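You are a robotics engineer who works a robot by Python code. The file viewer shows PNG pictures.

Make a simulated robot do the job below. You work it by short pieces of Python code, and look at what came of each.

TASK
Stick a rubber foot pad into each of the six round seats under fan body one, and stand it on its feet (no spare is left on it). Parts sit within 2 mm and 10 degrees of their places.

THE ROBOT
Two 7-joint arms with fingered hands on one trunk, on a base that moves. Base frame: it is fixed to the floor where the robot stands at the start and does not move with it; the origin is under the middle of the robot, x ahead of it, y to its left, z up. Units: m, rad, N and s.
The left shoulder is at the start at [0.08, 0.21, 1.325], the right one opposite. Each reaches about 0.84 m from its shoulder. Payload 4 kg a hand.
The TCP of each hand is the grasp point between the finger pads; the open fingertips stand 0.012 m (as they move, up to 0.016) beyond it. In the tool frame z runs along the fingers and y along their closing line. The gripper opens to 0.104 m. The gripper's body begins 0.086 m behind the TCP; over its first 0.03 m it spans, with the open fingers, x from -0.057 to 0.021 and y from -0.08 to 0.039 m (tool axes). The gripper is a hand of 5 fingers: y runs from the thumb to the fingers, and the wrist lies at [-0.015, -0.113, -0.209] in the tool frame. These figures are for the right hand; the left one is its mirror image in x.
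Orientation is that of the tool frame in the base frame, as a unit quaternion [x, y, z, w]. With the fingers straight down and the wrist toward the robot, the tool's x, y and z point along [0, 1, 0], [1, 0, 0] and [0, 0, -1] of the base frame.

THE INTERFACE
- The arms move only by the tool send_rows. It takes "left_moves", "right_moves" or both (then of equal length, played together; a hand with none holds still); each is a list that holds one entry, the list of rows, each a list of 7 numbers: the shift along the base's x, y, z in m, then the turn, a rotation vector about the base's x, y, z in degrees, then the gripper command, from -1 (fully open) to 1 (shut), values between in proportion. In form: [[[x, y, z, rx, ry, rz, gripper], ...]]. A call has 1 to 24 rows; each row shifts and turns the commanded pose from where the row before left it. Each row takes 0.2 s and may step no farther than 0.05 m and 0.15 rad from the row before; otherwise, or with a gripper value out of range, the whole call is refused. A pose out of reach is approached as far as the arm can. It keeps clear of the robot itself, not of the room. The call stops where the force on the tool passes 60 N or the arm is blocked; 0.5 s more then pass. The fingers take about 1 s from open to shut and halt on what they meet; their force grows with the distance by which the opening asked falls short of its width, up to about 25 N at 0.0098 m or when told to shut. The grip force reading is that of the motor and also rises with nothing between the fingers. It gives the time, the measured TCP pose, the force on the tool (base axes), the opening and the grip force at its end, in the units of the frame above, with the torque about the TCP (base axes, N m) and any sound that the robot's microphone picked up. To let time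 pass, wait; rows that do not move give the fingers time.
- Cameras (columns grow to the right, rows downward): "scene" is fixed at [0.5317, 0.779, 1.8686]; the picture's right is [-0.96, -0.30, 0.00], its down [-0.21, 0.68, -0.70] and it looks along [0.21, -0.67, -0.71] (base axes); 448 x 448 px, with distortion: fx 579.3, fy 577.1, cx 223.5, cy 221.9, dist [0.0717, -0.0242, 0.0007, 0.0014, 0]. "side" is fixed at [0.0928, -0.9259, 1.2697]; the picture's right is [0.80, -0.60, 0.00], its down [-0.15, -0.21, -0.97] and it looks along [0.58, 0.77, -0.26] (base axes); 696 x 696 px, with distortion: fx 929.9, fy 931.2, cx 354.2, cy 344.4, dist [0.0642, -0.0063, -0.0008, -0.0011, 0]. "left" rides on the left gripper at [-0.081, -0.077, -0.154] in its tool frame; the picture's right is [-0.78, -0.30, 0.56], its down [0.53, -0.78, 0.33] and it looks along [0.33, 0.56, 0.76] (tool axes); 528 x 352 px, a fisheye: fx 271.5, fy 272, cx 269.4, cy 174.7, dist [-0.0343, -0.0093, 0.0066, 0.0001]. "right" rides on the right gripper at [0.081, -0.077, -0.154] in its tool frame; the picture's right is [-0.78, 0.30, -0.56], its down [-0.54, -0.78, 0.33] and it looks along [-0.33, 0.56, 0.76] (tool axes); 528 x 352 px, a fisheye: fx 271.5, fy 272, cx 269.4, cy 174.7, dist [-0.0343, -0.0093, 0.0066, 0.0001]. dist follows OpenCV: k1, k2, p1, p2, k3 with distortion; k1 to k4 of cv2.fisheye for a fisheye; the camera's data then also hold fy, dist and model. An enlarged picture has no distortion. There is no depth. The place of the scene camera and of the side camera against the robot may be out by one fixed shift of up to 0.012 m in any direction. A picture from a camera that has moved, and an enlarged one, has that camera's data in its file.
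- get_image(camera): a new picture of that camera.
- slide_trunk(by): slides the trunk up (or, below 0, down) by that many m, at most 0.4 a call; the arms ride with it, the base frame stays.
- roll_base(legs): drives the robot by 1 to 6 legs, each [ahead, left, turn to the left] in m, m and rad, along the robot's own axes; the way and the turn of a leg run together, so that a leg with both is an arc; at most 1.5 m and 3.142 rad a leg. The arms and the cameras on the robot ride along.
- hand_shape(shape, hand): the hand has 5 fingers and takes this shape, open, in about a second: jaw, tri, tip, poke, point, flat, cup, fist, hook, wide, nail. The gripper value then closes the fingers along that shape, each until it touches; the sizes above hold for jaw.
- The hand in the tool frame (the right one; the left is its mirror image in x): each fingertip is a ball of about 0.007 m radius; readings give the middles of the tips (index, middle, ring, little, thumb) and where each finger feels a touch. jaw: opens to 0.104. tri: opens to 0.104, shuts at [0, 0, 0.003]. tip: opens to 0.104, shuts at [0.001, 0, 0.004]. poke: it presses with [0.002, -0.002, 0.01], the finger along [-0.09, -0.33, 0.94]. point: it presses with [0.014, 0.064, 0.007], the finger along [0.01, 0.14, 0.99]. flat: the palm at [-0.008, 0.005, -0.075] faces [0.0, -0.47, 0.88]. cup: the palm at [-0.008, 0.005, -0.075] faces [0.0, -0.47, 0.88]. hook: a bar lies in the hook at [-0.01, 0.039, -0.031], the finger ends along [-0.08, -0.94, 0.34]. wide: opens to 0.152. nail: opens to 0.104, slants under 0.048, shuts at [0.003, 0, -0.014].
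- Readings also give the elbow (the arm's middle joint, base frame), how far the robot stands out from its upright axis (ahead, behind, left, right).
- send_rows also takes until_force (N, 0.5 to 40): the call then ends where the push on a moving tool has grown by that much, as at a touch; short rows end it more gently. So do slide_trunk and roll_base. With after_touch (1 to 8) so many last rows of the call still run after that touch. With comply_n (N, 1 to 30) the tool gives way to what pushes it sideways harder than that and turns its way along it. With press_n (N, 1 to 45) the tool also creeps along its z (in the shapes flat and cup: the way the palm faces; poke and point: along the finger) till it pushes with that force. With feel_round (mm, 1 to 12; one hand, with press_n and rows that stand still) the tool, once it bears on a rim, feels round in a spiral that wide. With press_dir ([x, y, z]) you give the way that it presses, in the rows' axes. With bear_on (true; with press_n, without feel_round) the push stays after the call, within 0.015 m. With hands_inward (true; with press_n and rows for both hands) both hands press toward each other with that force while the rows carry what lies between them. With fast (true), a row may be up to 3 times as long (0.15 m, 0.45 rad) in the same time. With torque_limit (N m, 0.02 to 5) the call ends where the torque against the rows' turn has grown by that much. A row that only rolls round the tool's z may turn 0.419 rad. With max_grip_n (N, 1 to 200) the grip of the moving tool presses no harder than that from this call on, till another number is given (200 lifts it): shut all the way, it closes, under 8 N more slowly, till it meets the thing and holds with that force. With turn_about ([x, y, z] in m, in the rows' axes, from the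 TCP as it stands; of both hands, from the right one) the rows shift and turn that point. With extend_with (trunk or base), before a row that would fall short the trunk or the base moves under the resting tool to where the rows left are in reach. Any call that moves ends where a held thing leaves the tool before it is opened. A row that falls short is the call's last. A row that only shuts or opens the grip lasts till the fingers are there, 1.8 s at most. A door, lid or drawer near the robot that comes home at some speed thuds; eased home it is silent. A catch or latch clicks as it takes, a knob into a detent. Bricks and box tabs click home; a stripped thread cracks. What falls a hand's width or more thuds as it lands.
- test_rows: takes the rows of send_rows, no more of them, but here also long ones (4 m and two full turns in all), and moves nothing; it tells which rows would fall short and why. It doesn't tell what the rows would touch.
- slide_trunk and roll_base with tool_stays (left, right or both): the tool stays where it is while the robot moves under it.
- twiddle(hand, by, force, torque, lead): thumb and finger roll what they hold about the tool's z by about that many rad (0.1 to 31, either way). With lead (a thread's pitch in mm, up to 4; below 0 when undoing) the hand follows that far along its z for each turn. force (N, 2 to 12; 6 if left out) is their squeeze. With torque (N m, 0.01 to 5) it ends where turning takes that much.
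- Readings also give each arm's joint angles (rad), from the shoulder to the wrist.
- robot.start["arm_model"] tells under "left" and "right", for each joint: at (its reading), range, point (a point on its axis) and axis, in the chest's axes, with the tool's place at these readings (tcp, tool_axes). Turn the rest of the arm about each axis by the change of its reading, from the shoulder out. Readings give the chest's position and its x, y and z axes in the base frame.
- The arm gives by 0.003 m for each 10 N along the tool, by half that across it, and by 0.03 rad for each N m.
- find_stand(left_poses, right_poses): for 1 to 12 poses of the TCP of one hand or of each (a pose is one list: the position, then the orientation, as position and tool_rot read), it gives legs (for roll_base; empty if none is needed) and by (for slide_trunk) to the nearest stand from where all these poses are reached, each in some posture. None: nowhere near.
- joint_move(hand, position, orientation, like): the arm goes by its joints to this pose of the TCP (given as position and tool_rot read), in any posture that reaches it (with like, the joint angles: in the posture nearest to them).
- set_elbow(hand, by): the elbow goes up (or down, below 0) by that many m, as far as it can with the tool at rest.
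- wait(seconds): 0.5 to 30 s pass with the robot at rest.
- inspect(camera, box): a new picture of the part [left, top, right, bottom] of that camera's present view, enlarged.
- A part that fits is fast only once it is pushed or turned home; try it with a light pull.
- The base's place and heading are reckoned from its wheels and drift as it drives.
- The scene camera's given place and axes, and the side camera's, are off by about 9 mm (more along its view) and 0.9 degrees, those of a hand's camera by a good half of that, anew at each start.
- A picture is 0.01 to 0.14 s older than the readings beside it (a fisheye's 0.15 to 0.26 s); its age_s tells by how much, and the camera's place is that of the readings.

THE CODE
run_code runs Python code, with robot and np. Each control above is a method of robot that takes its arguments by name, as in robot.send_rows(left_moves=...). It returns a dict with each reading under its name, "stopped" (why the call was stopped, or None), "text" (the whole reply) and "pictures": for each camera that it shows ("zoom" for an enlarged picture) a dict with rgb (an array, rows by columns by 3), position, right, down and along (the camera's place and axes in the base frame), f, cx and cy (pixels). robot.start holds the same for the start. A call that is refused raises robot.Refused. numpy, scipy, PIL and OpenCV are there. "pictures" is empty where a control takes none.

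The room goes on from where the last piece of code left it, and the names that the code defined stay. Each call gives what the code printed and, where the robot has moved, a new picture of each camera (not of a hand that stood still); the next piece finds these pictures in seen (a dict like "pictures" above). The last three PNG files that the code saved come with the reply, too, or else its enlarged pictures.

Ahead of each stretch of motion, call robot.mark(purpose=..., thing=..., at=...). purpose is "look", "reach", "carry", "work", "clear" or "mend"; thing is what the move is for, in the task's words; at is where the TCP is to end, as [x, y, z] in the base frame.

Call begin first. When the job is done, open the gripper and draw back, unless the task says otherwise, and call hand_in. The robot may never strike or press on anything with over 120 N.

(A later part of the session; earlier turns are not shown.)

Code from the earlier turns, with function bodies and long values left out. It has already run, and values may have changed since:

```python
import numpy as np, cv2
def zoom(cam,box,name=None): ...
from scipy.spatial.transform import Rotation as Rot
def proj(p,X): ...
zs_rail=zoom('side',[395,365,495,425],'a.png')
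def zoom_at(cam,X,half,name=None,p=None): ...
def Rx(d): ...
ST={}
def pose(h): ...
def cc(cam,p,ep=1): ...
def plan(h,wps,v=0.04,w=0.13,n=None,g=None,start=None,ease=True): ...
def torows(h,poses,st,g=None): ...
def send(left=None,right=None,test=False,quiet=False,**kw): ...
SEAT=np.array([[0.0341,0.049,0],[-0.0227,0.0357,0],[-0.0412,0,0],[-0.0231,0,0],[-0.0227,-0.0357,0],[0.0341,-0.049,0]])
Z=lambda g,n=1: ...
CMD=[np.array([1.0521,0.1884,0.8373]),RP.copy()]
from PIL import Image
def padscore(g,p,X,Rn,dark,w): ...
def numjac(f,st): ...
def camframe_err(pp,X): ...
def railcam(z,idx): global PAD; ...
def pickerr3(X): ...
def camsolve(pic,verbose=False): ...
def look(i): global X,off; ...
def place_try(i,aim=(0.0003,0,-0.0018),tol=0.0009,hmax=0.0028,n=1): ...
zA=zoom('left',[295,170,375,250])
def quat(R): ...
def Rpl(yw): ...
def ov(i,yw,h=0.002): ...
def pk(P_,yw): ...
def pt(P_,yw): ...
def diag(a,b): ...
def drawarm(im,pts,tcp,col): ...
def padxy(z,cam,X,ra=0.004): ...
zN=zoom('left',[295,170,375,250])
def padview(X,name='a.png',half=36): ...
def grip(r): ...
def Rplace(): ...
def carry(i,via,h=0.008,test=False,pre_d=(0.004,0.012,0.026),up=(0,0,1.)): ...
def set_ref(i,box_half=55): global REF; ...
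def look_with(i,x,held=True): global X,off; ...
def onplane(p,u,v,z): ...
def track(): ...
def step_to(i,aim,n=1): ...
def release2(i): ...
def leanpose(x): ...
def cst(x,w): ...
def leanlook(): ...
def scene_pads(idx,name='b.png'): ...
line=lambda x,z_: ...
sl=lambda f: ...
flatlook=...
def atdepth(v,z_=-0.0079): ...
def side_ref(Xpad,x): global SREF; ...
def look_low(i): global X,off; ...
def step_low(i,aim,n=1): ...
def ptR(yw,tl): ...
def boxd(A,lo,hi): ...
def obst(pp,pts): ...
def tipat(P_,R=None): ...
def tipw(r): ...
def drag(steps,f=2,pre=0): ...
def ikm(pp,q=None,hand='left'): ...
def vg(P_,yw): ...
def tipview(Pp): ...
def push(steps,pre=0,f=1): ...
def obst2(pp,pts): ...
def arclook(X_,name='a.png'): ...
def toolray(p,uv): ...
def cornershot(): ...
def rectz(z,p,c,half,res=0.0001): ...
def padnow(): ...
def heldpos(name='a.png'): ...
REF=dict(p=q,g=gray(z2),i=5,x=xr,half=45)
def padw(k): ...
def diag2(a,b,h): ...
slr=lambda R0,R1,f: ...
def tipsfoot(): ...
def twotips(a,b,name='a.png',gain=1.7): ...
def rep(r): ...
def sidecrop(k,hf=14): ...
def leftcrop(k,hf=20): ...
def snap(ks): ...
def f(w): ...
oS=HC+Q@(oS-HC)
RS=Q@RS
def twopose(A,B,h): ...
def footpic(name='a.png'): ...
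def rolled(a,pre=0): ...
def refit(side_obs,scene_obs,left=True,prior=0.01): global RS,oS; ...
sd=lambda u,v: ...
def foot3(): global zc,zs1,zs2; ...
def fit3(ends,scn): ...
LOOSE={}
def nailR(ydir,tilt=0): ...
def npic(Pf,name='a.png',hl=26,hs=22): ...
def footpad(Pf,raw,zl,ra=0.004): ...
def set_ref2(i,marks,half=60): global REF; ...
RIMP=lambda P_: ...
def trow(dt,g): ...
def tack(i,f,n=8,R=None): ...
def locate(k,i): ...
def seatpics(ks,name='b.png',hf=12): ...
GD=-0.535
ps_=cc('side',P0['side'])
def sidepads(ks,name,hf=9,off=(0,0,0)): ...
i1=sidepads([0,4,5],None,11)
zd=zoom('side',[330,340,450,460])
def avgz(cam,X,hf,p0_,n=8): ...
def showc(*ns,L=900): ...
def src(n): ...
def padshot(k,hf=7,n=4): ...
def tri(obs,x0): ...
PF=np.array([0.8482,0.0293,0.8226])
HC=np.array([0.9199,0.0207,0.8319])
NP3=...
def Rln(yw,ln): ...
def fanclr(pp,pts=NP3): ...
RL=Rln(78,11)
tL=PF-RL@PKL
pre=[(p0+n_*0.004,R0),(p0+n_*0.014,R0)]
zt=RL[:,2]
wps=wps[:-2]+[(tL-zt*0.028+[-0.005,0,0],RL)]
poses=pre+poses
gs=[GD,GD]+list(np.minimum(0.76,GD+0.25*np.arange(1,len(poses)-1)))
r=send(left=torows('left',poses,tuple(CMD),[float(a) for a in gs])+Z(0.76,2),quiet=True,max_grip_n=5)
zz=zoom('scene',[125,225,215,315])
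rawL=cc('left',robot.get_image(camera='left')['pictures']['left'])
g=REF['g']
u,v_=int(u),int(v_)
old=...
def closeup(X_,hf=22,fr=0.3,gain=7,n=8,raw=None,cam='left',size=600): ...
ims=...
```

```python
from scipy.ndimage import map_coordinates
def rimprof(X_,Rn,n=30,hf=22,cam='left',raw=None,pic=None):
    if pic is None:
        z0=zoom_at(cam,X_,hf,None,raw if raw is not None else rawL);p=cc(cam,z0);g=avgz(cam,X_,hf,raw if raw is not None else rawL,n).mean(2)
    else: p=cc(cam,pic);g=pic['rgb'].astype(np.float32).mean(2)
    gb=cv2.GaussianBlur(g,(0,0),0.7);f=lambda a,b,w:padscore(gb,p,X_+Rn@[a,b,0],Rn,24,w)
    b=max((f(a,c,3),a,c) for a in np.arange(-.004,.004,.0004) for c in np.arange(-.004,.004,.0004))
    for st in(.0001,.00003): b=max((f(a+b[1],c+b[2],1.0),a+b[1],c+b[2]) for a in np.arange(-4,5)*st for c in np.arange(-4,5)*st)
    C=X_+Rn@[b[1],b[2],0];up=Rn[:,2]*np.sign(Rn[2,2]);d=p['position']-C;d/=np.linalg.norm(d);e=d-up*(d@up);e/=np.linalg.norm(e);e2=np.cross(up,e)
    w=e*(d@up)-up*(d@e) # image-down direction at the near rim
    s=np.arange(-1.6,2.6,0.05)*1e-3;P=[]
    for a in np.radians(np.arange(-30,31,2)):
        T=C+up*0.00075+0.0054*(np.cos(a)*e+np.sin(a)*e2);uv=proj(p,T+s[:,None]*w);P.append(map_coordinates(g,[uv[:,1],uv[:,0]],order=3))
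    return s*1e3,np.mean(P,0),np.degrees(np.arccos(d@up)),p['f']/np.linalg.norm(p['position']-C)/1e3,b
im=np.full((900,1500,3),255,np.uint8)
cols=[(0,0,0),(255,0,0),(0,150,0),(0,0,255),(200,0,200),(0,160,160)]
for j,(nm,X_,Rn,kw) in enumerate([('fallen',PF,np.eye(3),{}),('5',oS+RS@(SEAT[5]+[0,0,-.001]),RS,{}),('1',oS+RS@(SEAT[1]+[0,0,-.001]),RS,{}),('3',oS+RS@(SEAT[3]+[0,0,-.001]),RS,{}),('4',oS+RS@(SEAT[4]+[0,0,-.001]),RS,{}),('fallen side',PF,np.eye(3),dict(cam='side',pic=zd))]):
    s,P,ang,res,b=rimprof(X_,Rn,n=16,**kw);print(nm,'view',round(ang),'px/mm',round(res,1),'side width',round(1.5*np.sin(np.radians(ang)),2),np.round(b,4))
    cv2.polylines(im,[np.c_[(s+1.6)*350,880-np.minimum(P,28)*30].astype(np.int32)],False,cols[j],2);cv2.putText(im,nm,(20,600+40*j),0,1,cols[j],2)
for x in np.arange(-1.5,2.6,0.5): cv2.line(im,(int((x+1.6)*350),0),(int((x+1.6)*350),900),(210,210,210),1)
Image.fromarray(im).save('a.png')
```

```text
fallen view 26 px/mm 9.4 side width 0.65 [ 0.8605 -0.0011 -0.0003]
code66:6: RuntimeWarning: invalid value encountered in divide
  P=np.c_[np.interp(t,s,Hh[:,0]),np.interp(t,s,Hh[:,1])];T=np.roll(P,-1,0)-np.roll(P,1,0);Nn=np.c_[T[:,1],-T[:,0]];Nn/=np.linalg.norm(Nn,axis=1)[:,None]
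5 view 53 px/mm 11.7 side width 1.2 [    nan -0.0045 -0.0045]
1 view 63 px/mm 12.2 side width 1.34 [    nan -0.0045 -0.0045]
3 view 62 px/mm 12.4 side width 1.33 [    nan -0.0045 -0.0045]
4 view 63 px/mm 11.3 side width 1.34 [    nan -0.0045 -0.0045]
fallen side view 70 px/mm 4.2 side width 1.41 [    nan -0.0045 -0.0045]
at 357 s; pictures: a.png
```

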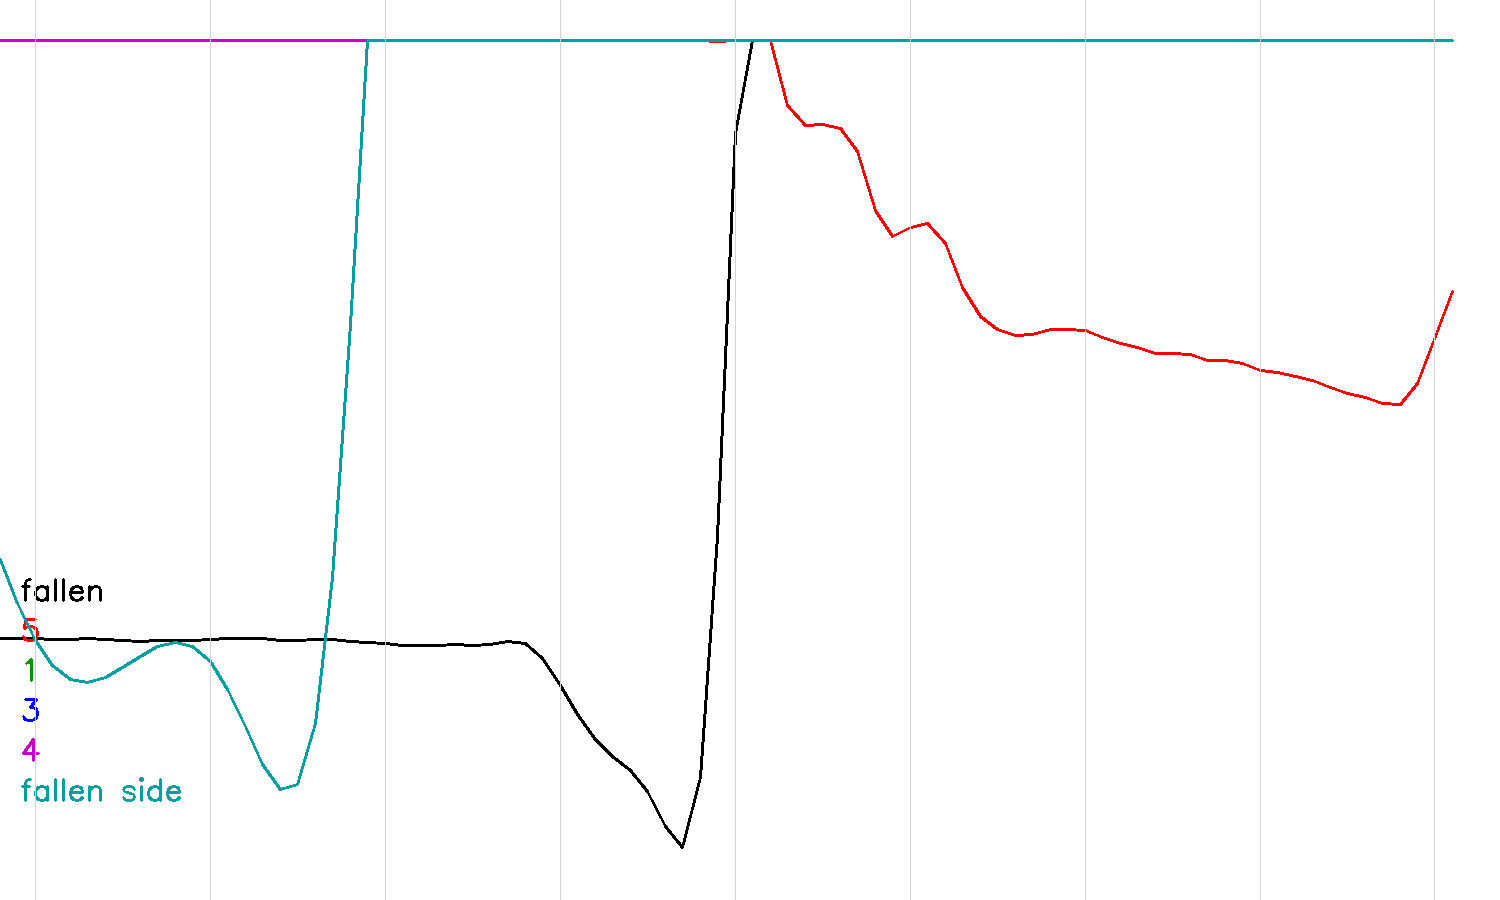

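```python
pics={k:v for k,v in globals().items() if isinstance(v,dict) and 'rgb' in v and 'position' in v and 'f' in v and v['f']>700 and k.startswith('z')}
for k,v in pics.items(): print(k,v['rgb'].shape,round(v['f']),np.round(v['position'],3),end=' | ')
th=[cv2.putText(cv2.resize(np.clip(v['rgb']*2.5,0,255).astype(np.uint8),(225,225),interpolation=cv2.INTER_AREA),k,(5,22),0,0.8,(255,0,0),2) for k,v in pics.items()]
th+=[np.zeros((225,225,3),np.uint8)]*(-len(th)%8)
Image.fromarray(np.vstack([np.hstack(th[i:i+8]) for i in range(0,len(th),8)])).save('a.png')
```

```text
z1 (528, 528, 3) 1691 [0.959 0.106 0.973] | z2 (528, 528, 3) 1498 [0.865 0.032 1.091] | z3 (696, 696, 3) 6507 [ 0.093 -0.926  1.27 ] | zs_fan (696, 696, 3) 4637 [ 0.093 -0.926  1.27 ] | zc_fan (448, 448, 3) 3233 [0.532 0.779 1.869] | zc_rail (448, 448, 3) 3460 [0.532 0.779 1.869] | zs_rail (696, 696, 3) 6481 [ 0.093 -0.926  1.27 ] | zs_cr (696, 696, 3) 4982 [ 0.093 -0.926  1.27 ] | zc_cr (448, 448, 3) 2882 [0.532 0.779 1.869] | zl (528, 528, 3) 1507 [ 0.877 -0.055  1.011] | zl_fan (528, 528, 3) 977 [0.449 0.09  1.25 ] | zr_fan (528, 528, 3) 1245 [ 0.383 -0.098  1.274] | zl_cr (528, 528, 3) 1041 [0.449 0.09  1.25 ] | zh1 (696, 696, 3) 2178 [ 0.093 -0.926  1.27 ] | zh2 (448, 448, 3) 1544 [0.532 0.779 1.869] | zh3 (448, 448, 3) 2365 [0.532 0.779 1.869] | zc (448, 448, 3) 3452 [0.532 0.779 1.869] | zb2 (528, 528, 3) 1136 [ 0.841 -0.088  1.006] | zc_u (448, 448, 3) 2353 [0.532 0.779 1.869] | zl_u2 (528, 528, 3) 1045 [0.779 0.314 1.04 ] | zl_u3 (528, 528, 3) 1970 [0.779 0.314 1.04 ] | zs (448, 448, 3) 9164 [0.532 0.779 1.869] | zs0 (696, 696, 3) 5402 [ 0.093 -0.926  1.27 ] | zs_foot (696, 696, 3) 5402 [ 0.093 -0.926  1.27 ] | zs_t (696, 696, 3) 5587 [ 0.093 -0.926  1.27 ] | zc_t (448, 448, 3) 2161 [0.532 0.779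 1.869] | zz (448, 448, 3) 2879 [0.532 0.779 1.869] | zl6 (528, 528, 3) 1941 [0.854 0.    1.09 ] | zs6 (696, 696, 3) 10790 [ 0.093 -0.926  1.27 ] | zc6 (448, 448, 3) 6466 [0.532 0.779 1.869] | zS (696, 696, 3) 4986 [ 0.093 -0.926  1.27 ] | zC (528, 528, 3) 1970 [0.921 0.12  0.943] | zS1 (696, 696, 3) 12951 [ 0.093 -0.926  1.27 ] | zS2 (696, 696, 3) 12951 [ 0.093 -0.926  1.27 ] | zC2 (448, 448, 3) 3452 [0.532 0.779 1.869] | zA (528, 528, 3) 1597 [0.956 0.03  1.01 ] | zB (528, 528, 3) 1970 [0.919 0.12  0.935] | zC_ (448, 448, 3) 4317 [0.532 0.779 1.869] | zsc (448, 448, 3) 1731 [0.532 0.779 1.869] | zN (528, 528, 3) 1597 [0.956 0.03  1.011] | zsL (448, 448, 3) 9164 [0.532 0.779 1.869] | z1_ (528, 528, 3) 1691 [0.959 0.106 0.973] | zR (528, 528, 3) 1970 [0.865 0.032 1.091] | zD (528, 528, 3) 1970 [0.918 0.118 0.93 ] | zs1 (696, 696, 3) 12951 [ 0.093 -0.926  1.27 ] | zs2 (696, 696, 3) 12951 [ 0.093 -0.926  1.27 ] | zd (696, 696, 3) 5395 [ 0.093 -0.926  1.27 ] |
at 357 s; pictures: a.png
```

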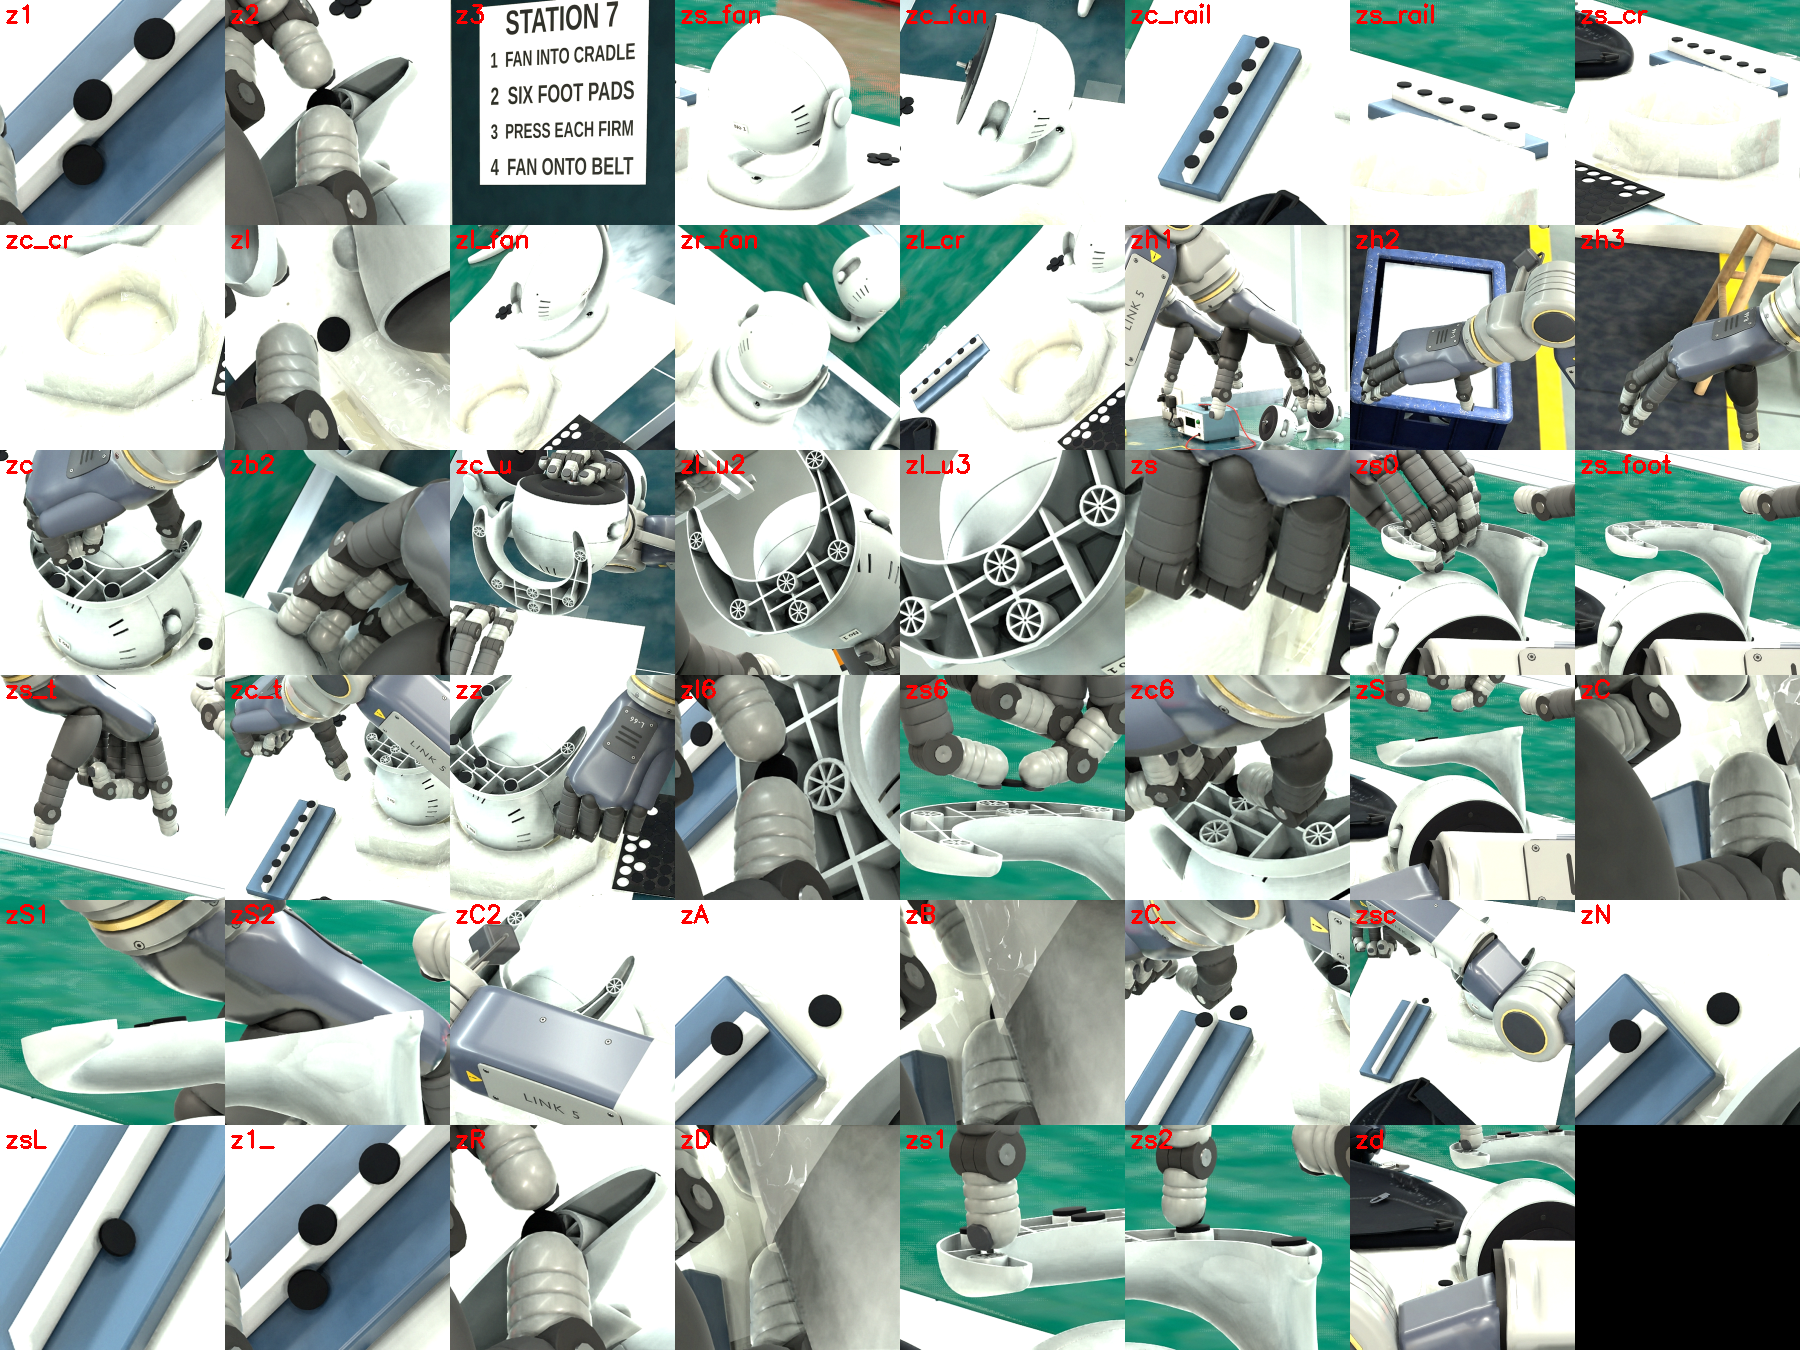

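```python
def blobcrop(rgb,u,v,h,gain,size=450):
    g=rgb.astype(np.float32).max(2);m=(cv2.GaussianBlur(g,(0,0),1)<22).astype(np.uint8);n,lab,st,cen=cv2.connectedComponentsWithStats(m);k=lab[int(v),int(u)];u,v=cen[k] if k else (u,v)
    c=cv2.getRectSubPix(rgb.astype(np.float32).mean(2),(2*h,2*h),(float(u),float(v)))
    return cv2.resize(np.clip(c*gain,0,255).astype(np.uint8),(size,size),interpolation=cv2.INTER_CUBIC),(u,v)
zAN=(zA['rgb'].astype(np.float32))
fz=avgz('left',PF,44,rawL,2)
a1,_=blobcrop(zAN,52/225*528,138/225*528,46,12);a2,_=blobcrop(zAN,150/225*528,110/225*528,46,12)
b1,_=blobcrop(zN['rgb'],50/225*528,136/225*528,46,12);b2,_=blobcrop(zN['rgb'],148/225*528,108/225*528,46,12)
f1,_=blobcrop(fz,367/760*528,369/760*528,50,18)
s1,_=blobcrop(zs_rail['rgb'],163/225*696,125/225*696,36,8);s2,_=blobcrop(zs_rail['rgb'],141/225*696,117/225*696,36,8);s3,_=blobcrop(zd['rgb'],425*.696,700*.696,33,8)
Image.fromarray(np.vstack([np.hstack([a1,b1,a2,b2]),np.hstack([f1,s1,s2,s3])])).save('a.png')
```

```text
at 357 s; pictures: a.png
```

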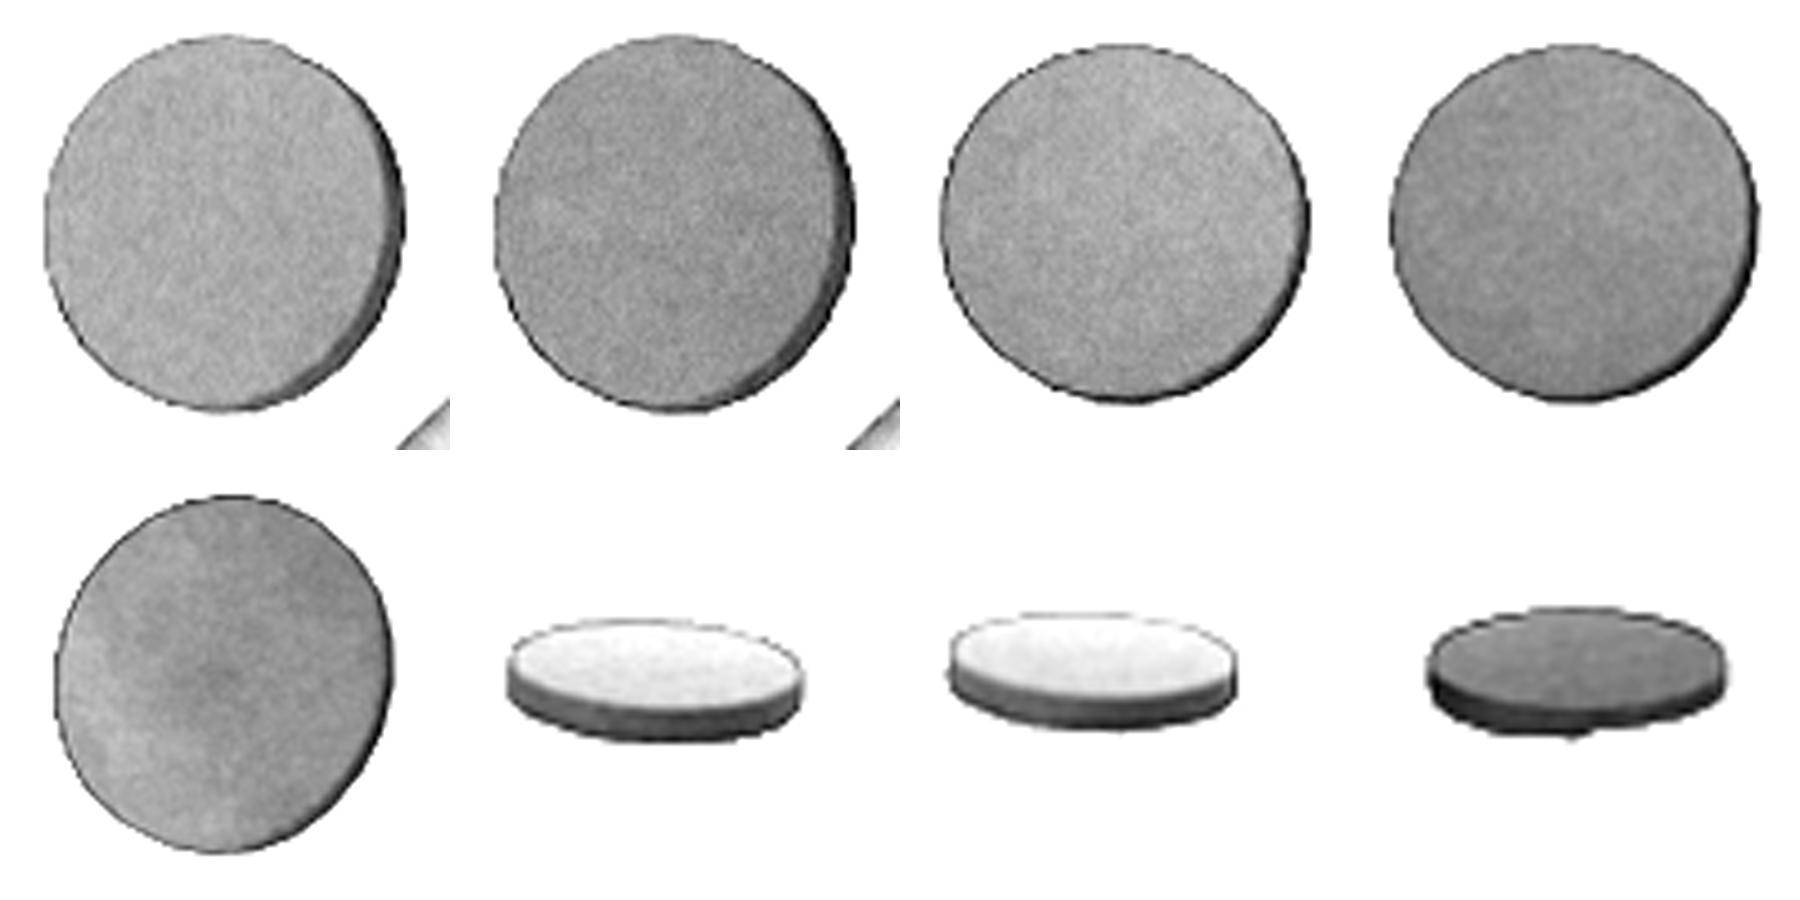

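```python
def prof2(rgb,u,v,rpx,dirang,span,ell=1.0,half=25):
    """profiles along the view-down direction, each aligned on the outer silhouette or the top edge by an ellipse fit"""
    g=rgb.astype(np.float32).mean(2);_,(u,v)=blobcrop(rgb,u,v,40,1)
    e=np.array([np.cos(dirang),np.sin(dirang)]);e2=np.array([-e[1],e[0]]);s=np.arange(0,rpx*ell+span,0.1);ts=np.linspace(-.45,.45,31)*rpx
    P=np.array([map_coordinates(g,[(v+t*e2[1]+s*e[1]),(u+t*e2[0]+s*e[0])],order=3) for t in ts])
    top=np.median(P[:,:int(rpx*ell*4)]);out=[]
    # top edge: where the level first falls by 25 % of the way
    lo=np.median(P.min(1));pos=[]
    Ps=cv2.GaussianBlur(P,(0,0),sigmaX=3,sigmaY=1.0)
    for p in Ps:
        k=int(np.argmin(p));j=k
        while j>0 and p[j]<top*0.85: j-=1
        pos.append(j)
    c=np.polyval(np.polyfit(ts,pos,2),ts);x=np.arange(-60,80)
    return x*0.1,np.mean([np.interp(c_+x,np.arange(len(s)),p) for c_,p in zip(c,P)],0)/top
im=np.full((800,1800,3),255,np.uint8)
def pl_(x,y,col,x0,nm,j):
    cv2.polylines(im,[np.c_[x0+(x+6)*60,780-np.clip(y,0,1.25)*600].astype(np.int32)],False,col,2);cv2.putText(im,nm,(x0+10,560+35*j),0,0.9,col,2)
for j,(nm,rgb,u,v,rp) in enumerate([('upright',zA['rgb'],122,324,38),('upright',zN['rgb'],117,319,38),('flipped',zA['rgb'],352,258,37),('flipped',zN['rgb'],347,253,37),('fallen',avgz('left',PF,44,rawL,12),255,256,39)]):
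    pl_(*prof2(rgb,u,v,rp,np.radians(25),10),[(255,0,0),(255,120,0),(0,0,255),(0,150,255),(0,0,0)][j],0,nm,j)
for j,(nm,rgb,u,v,rp,el) in enumerate([('upright',zs_rail['rgb'],163/225*696,125/225*696,24,.3),('upright',zs_rail['rgb'],141/225*696,117/225*696,24,.3),('upright',zs_rail['rgb'],120/225*696,109/225*696,24,.3),('fallen',zd['rgb'],425*.696,700*.696,22,.33)]):
    pl_(*prof2(rgb,u,v,rp,np.pi/2,9,el),[(255,0,0),(255,120,0),(200,0,200),(0,0,0)][j],900,nm,j)
Image.fromarray(im).save('a.png')
```

```text
at 357 s; pictures: a.png
```

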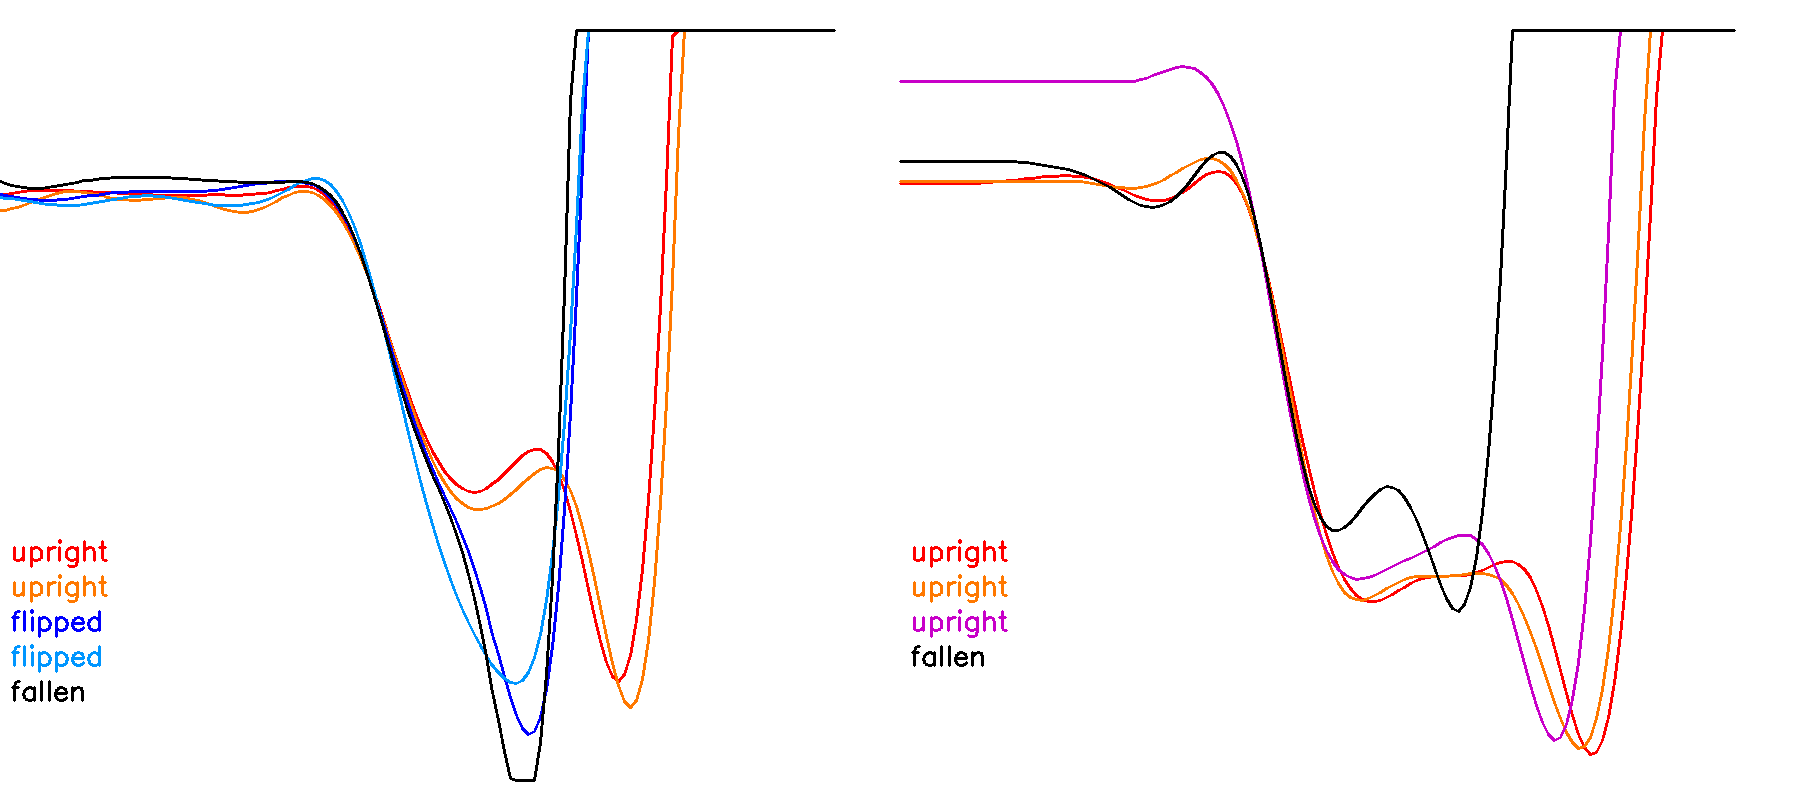

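```python
def superres(cam,X_,raw,half_mm=7.5,sizes=None,n=2,ppm=40):
    """many enlarged pictures with different pixel phases, warped into one view square to the line of sight"""
    acc=0;cnt=0;u0,v0=proj(raw,X_)[0];H,W=raw['rgb'].shape[:2];C0=None
    for sz in sizes:
        for _ in range(n):
            l=int(np.clip(u0-sz/2+np.random.randint(-4,5),0,W-sz));t=int(np.clip(v0-sz/2+np.random.randint(-4,5),0,H-sz))
            z=zoom(cam,[l,t,l+sz,t+sz]);p=cc(cam,z)
            if C0 is None:
                d=X_-p['position'];d/=np.linalg.norm(d);e1=np.cross(d,[0,0,1]);e1/=np.linalg.norm(e1);e2=np.cross(d,e1)
                a=np.arange(-half_mm,half_mm,1/ppm)*1e-3;A,B=np.meshgrid(a,a);C0=X_+A.reshape(-1,1)*e1+B.reshape(-1,1)*e2
            uv=proj(p,C0);acc=acc+map_coordinates(z['rgb'].astype(np.float32).mean(2),[uv[:,1],uv[:,0]],order=3);cnt+=1
    return (acc/cnt).reshape(A.shape)
SR={}
for nm,X_ in[('fallen',PF),('5',oS+RS@(SEAT[5]+[0,0,-.001])),('4',oS+RS@(SEAT[4]+[0,0,-.001])),('3',oS+RS@(SEAT[3]+[0,0,-.001]))]:
    SR[nm]=superres('side',X_,ps_,sizes=range(104,118,2),n=2)
SR['fl']=superres('left',PF,rawL,sizes=range(76,90,2),n=3)
ims=[np.clip(SR[k]*g_,0,255).astype(np.uint8) for k,g_ in(('fallen',11),('5',6),('4',6),('3',6),('fl',20))]+[np.zeros((600,600),np.uint8)]
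Image.fromarray(np.vstack([np.hstack(ims[:3]),np.hstack(ims[3:])])).save('a.png')
```

```text
at 357 s; pictures: a.png
```

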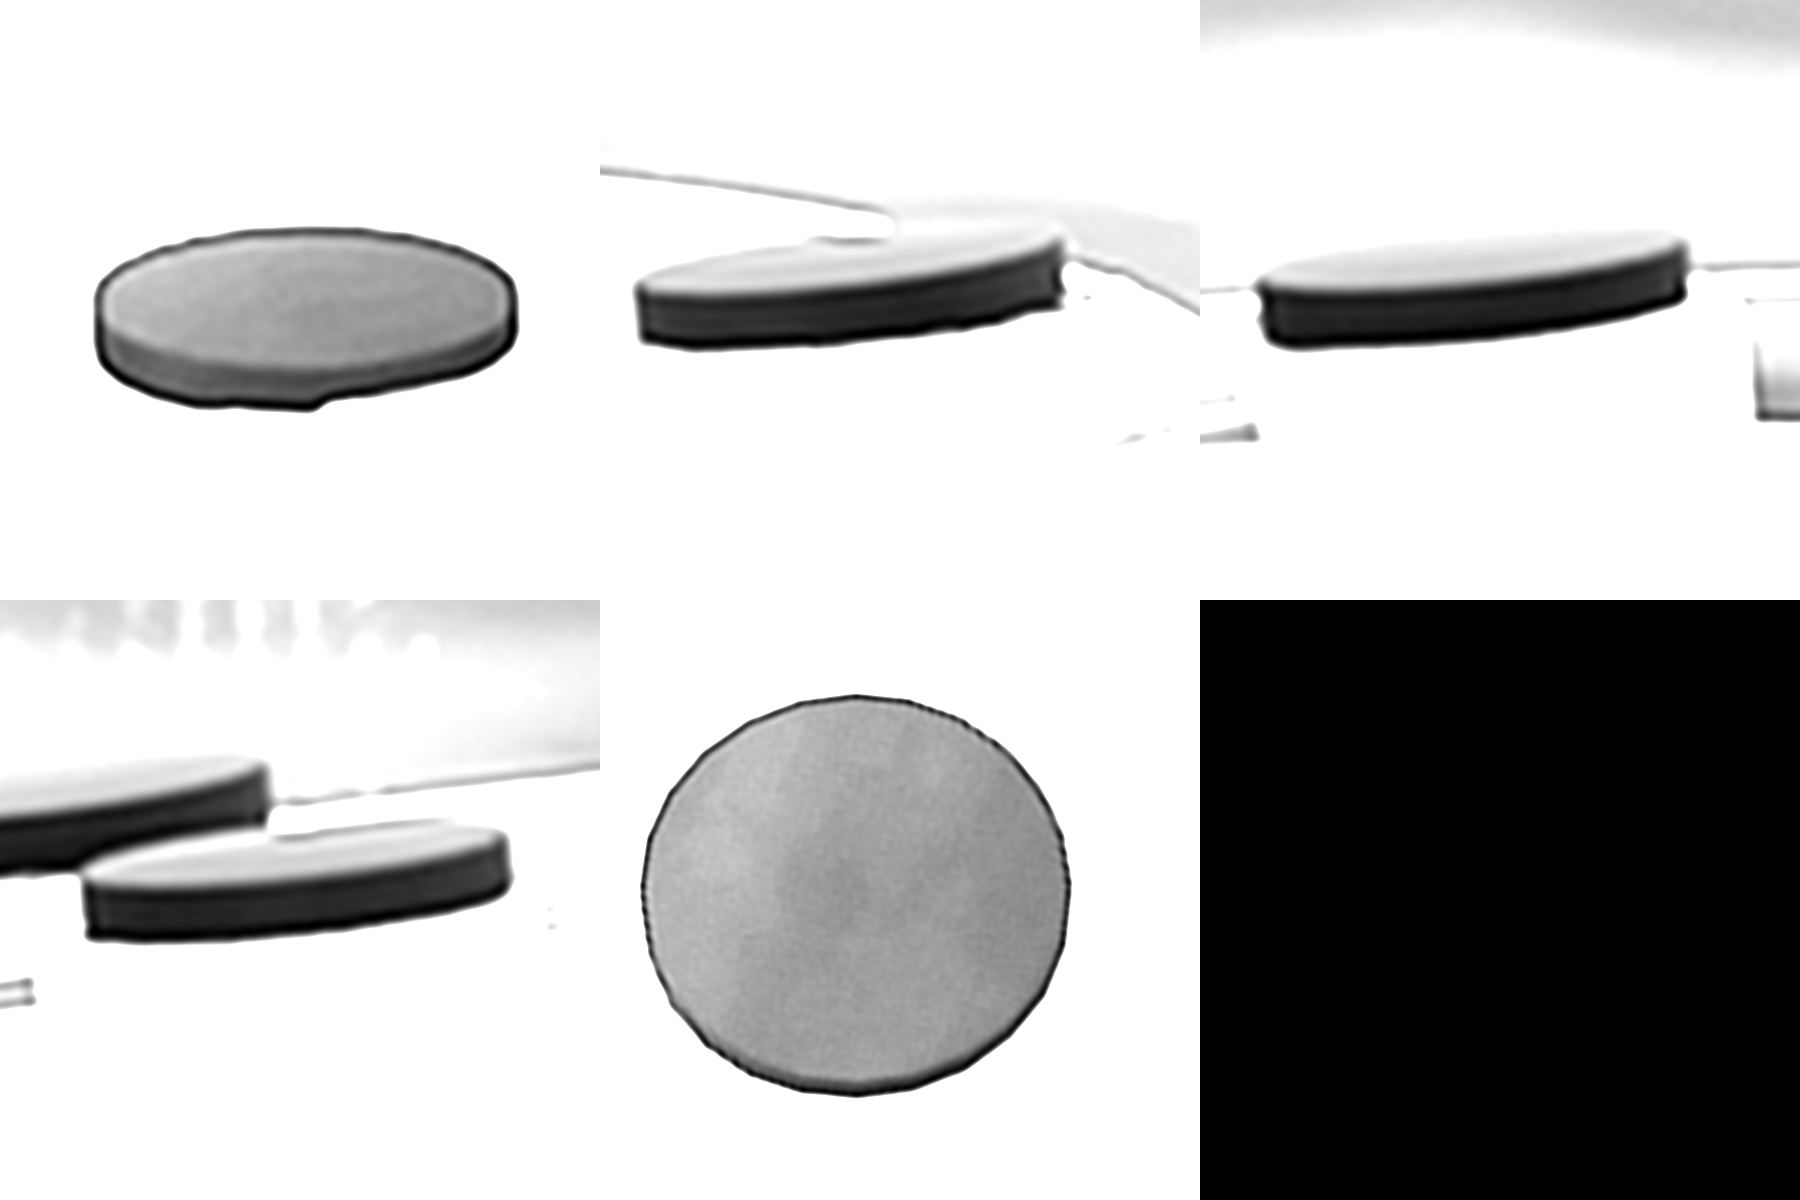

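```python
q0=np.array(ST['left_joint angles']);chest=np.array(ST['chest position'])
CRAD=np.array([[0.9795,0.1035],[0.878,0.0945],[0.8389,0.0372],[0.8479,-0.0069],[0.875,-0.055],[0.94,-0.07],[1.009,-0.043]],np.float32)
def allclr(pp,pts=NP3):
    A=pp[0]+pts[:,:3]@pp[1].T;r=pts[:,3];d={k:v[0] for k,v in fanclr(pp,pts).items()}
    dc=np.array([max(0,-cv2.pointPolygonTest(CRAD*1000,(float(a[0]*1e3),float(a[1]*1e3)),True))/1e3 for a in A])
    d['cradle']=int((np.hypot(dc,np.maximum(A[:,2]-0.822,0))-r).min()*1e3);d['bench']=int((A[:,2]-0.781-r).min()*1e3);return d
CAMT=np.array([-0.081,-0.077,-0.154]);CAX=np.array([[-0.78,-0.30,0.56],[0.53,-0.78,0.33],[0.33,0.56,0.76]])
p0=pose('left')[0];res=[]
for yw in(50,60,70,78,88):
  for ln in(-10,-18,-26,-34):
    for pit in(-10,0,10):
      R=Rln(yw,ln)@Rx(pit)
      for x in(0.75,0.765,0.78,0.795):
        for y in(0.0,0.02,0.04,0.06):
          for z_ in(0.79,0.80):
            t=np.array([x,y,z_]);cam=t+R@CAMT;d=cam-PF;D=np.linalg.norm(d);ang=np.degrees(np.arccos(d[2]/D))
            if ang<48 or D>0.15: continue
            c=CAX@(R.T@(-d/D));th=np.arccos(c[2]);uv=np.array([269,175])+271*th*c[:2]/np.hypot(*c[:2])
            if not(300<uv[0]<490 and 35<uv[1]<315): continue
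            if np.linalg.norm(np.cross(HC-PF,d/D))-0.056<0.008: continue
            if min(allclr((t,R)).values())<10: continue
            res.append((np.linalg.norm(t-p0)+0.15*Rot.from_matrix(R@RL.T).magnitude()+2*D,yw,ln,pit,t,round(ang),round(D,3),np.round(uv)))
res.sort(key=lambda a:a[0]);print(len(res));n=0
for a in res[:60]:
    R=Rln(a[1],a[2])@Rx(a[3]);e,m,q=ikm((a[4],R))
    if e<0.001 and m>0.06:
        print(a[1:],round(m,2),np.round(q,2),allclr((a[4],R)));n+=1
        if n>9: break
```

```text
60
(70, -10, -10, array([0.795, 0.06 , 0.79 ]), 49, np.float64(0.135), array([305., 162.])) 0.21 [-1.6   0.57  1.15  1.26 -1.31 -1.79  1.61] {'foot': 42, 'head': 51, 'knob': 46, 'cradle': 36, 'bench': 10}
(88, -10, -10, array([0.78, 0.04, 0.79]), 48, np.float64(0.135), array([315., 149.])) 0.26 [-1.52  0.88  1.5   1.08 -1.64 -1.75  1.86] {'foot': 43, 'head': 57, 'knob': 58, 'cradle': 46, 'bench': 10}
(78, -18, -10, array([0.78, 0.06, 0.8 ]), 50, np.float64(0.129), array([321., 157.])) 0.27 [-1.54  0.84  1.48  1.16 -1.65 -1.74  1.58] {'foot': 35, 'head': 55, 'knob': 53, 'cradle': 47, 'bench': 19}
(88, -26, -10, array([0.75, 0.06, 0.8 ]), 51, np.float64(0.106), array([342., 128.])) 0.24 [-1.44  1.01  1.71  1.08 -1.84 -1.77  1.64] {'foot': 33, 'head': 28, 'knob': 63, 'cradle': 51, 'bench': 18}
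(70, -10, -10, array([0.78, 0.06, 0.79]), 49, np.float64(0.135), array([322., 138.])) 0.16 [-1.65  0.52  1.13  1.3  -1.26 -1.85  1.63] {'foot': 56, 'head': 64, 'knob': 59, 'cradle': 50, 'bench': 10}
(78, -18, -10, array([0.765, 0.06 , 0.8  ]), 49, np.float64(0.127), array([339., 132.])) 0.26 [-1.61  0.85  1.52  1.2  -1.65 -1.74  1.58] {'foot': 50, 'head': 60, 'knob': 66, 'cradle': 59, 'bench': 19}
(70, -18, -10, array([0.795, 0.06 , 0.8  ]), 53, np.float64(0.138), array([302., 167.])) 0.26 [-1.55  0.74  1.33  1.18 -1.54 -1.75  1.48] {'foot': 28, 'head': 43, 'knob': 40, 'cradle': 35, 'bench': 19}
(78, -10, -10, array([0.78, 0.04, 0.79]), 51, np.float64(0.143), array([308., 134.])) 0.25 [-1.61  0.76  1.36  1.16 -1.51 -1.76  1.74] {'foot': 51, 'head': 60, 'knob': 56, 'cradle': 44, 'bench': 10}
(70, -26, 0, array([0.78, 0.06, 0.8 ]), 50, np.float64(0.126), array([303., 155.])) 0.29 [-1.47  0.88  1.5   1.19 -1.59 -1.72  1.33] {'foot': 18, 'head': 42, 'knob': 40, 'cradle': 42, 'bench': 21}
(78, -26, -10, array([0.765, 0.06 , 0.8  ]), 57, np.float64(0.121), array([315., 129.])) 0.25 [-1.49  0.92  1.57  1.09 -1.76 -1.76  1.52] {'foot': 37, 'head': 47, 'knob': 53, 'cradle': 51, 'bench': 18}
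at 357 s; pictures: none, as the robot has not moved
```

```python
CMD[0]=pose('left')[0].copy()
RV=Rln(72,-11)@Rx(-10);tV=np.array([0.790,0.06,0.795])
wps=[(np.array([0.812,0.043,0.833]),slr(RL,RV,0.35)),(tV,RV)]
poses,_=plan('left',wps,start=tuple(CMD),v=0.028,w=0.11)
cl=[min(allclr(q).values()) for q in poses];print(cl)
rows=torows('left',poses,tuple(CMD),0.76);t=robot.test_rows(left_moves=[rows])['text'];print(t[:200])
if min(cl)>10 and t.startswith('every'):
    robot.mark(purpose='look',thing='dropped rubber foot pad (which side is up)',at=[float(a) for a in tV])
    r=send(left=rows+Z(0.76,2),quiet=True);CMD[0],CMD[1]=poses[-1];grip(r)
    rawL=cc('left',robot.get_image(camera='left')['pictures']['left'])
    ims=[np.clip(superres('left',PF,rawL,half_mm=9,sizes=range(74,88,2),n=2,ppm=45)*g_,0,255).astype(np.uint8) for g_ in(16,)]
    Image.fromarray(ims[0]).save('a.png')
```

```text
[23, 29, 33, 24, 15]
every row is in reach
left fingertips at the last pose, as now bent (base frame): [[0.797, 0.068, 0.809], [0.783, 0.047, 0.84], [0.769, 0.048, 0.85], [0.758, 0.048, 0.859], [0.787, 0.042, 0.805]]
None 0.0135 0.0 None [-0.4, 0.9, -0.3] [-0.0029, 0.0137, -0.0133] [-0.0028, -0.0145, -0.0154] [0.7862 0.0585 0.795 ]
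at 358 s; pictures: scene, left, side, a.png
```

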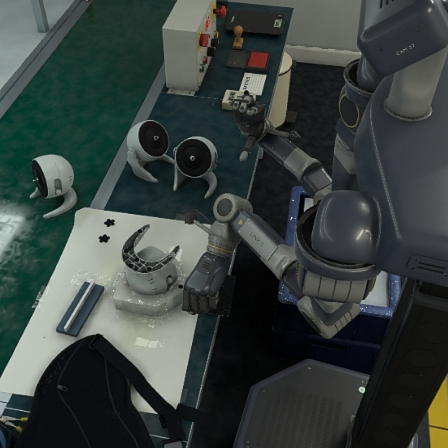

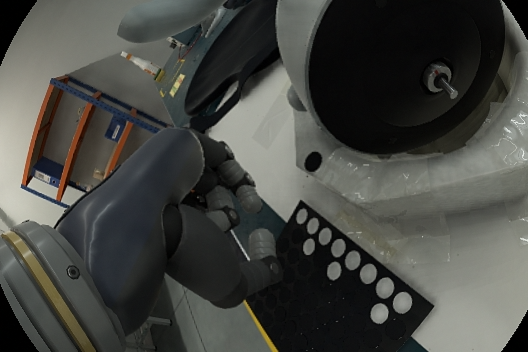

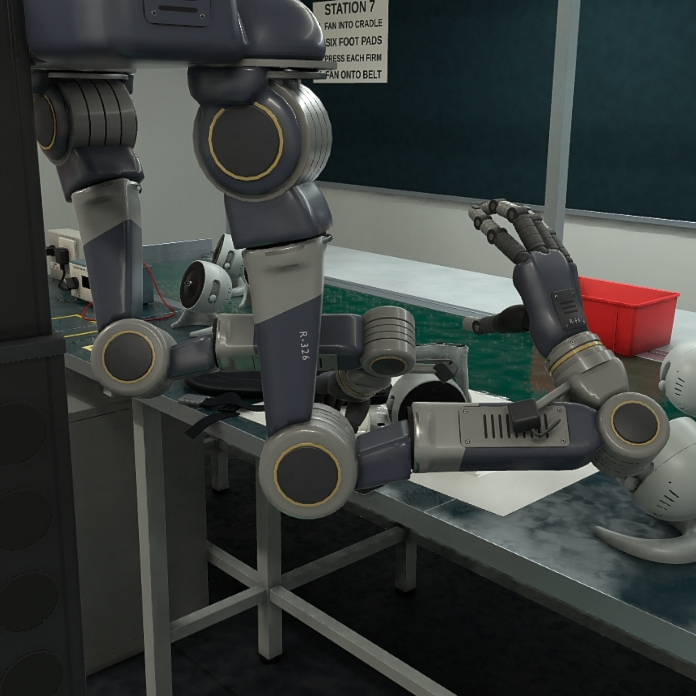

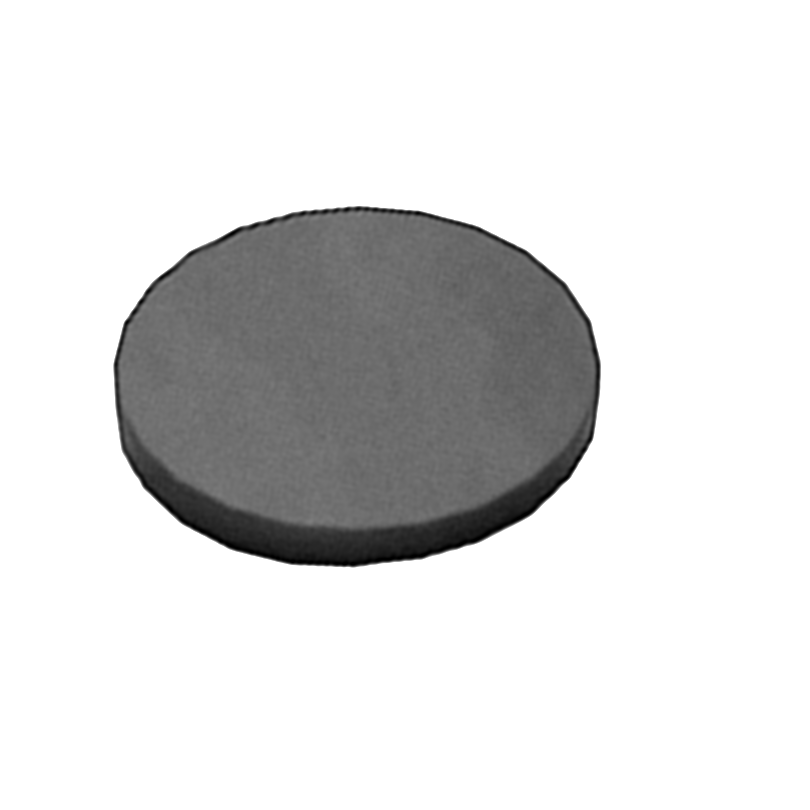

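```python
S=superres('left',PF,rawL,half_mm=9,sizes=range(74,88,2),n=5,ppm=45)
cols_=np.arange(250,470);edge=[]
Sb=cv2.GaussianBlur(S,(0,0),2)
for c in cols_:
    d=np.diff(Sb[470:545,c]);edge.append(470+np.argmin(d[:int(62-((c-357)/240)**2*75)+8]))
edge=np.array(edge);ef=np.polyval(np.polyfit(cols_,edge,4),cols_);x=np.arange(-40,50)
P=np.mean([np.interp(e+x,np.arange(S.shape[0]),S[:,c]) for e,c in zip(ef,cols_)],0)
print(np.round(P[::2],2).tolist())
im=np.full((420,1400),255,np.uint8);cv2.polylines(im,[np.c_[(x+40)*15,410-np.minimum(P,8)*50].astype(np.int32)],False,0,2)
for k in range(0,90,9): cv2.line(im,(k*15,0),(k*15,420),200,1)
crop=cv2.resize(np.clip(S[380:590,100:450]*26,0,255).astype(np.uint8),(1400,840),interpolation=cv2.INTER_CUBIC)
Image.fromarray(np.vstack([crop,im])).save('a.png')
```

```text
[7.4, 7.4, 7.4, 7.39, 7.38, 7.4, 7.4, 7.39, 7.41, 7.41, 7.4, 7.41, 7.41, 7.4, 7.42, 7.46, 7.49, 7.52, 7.4, 6.8, 5.74, 4.59, 3.75, 3.33, 3.19, 3.1, 3.01, 2.9, 2.76, 2.63, 2.49, 2.33, 2.18, 2.03, 1.78, 1.38, 0.9, 1.37, 5.06, 13.71, 26.2, 38.95, 48.41, 53.24, 54.77]
at 358 s; pictures: a.png
```

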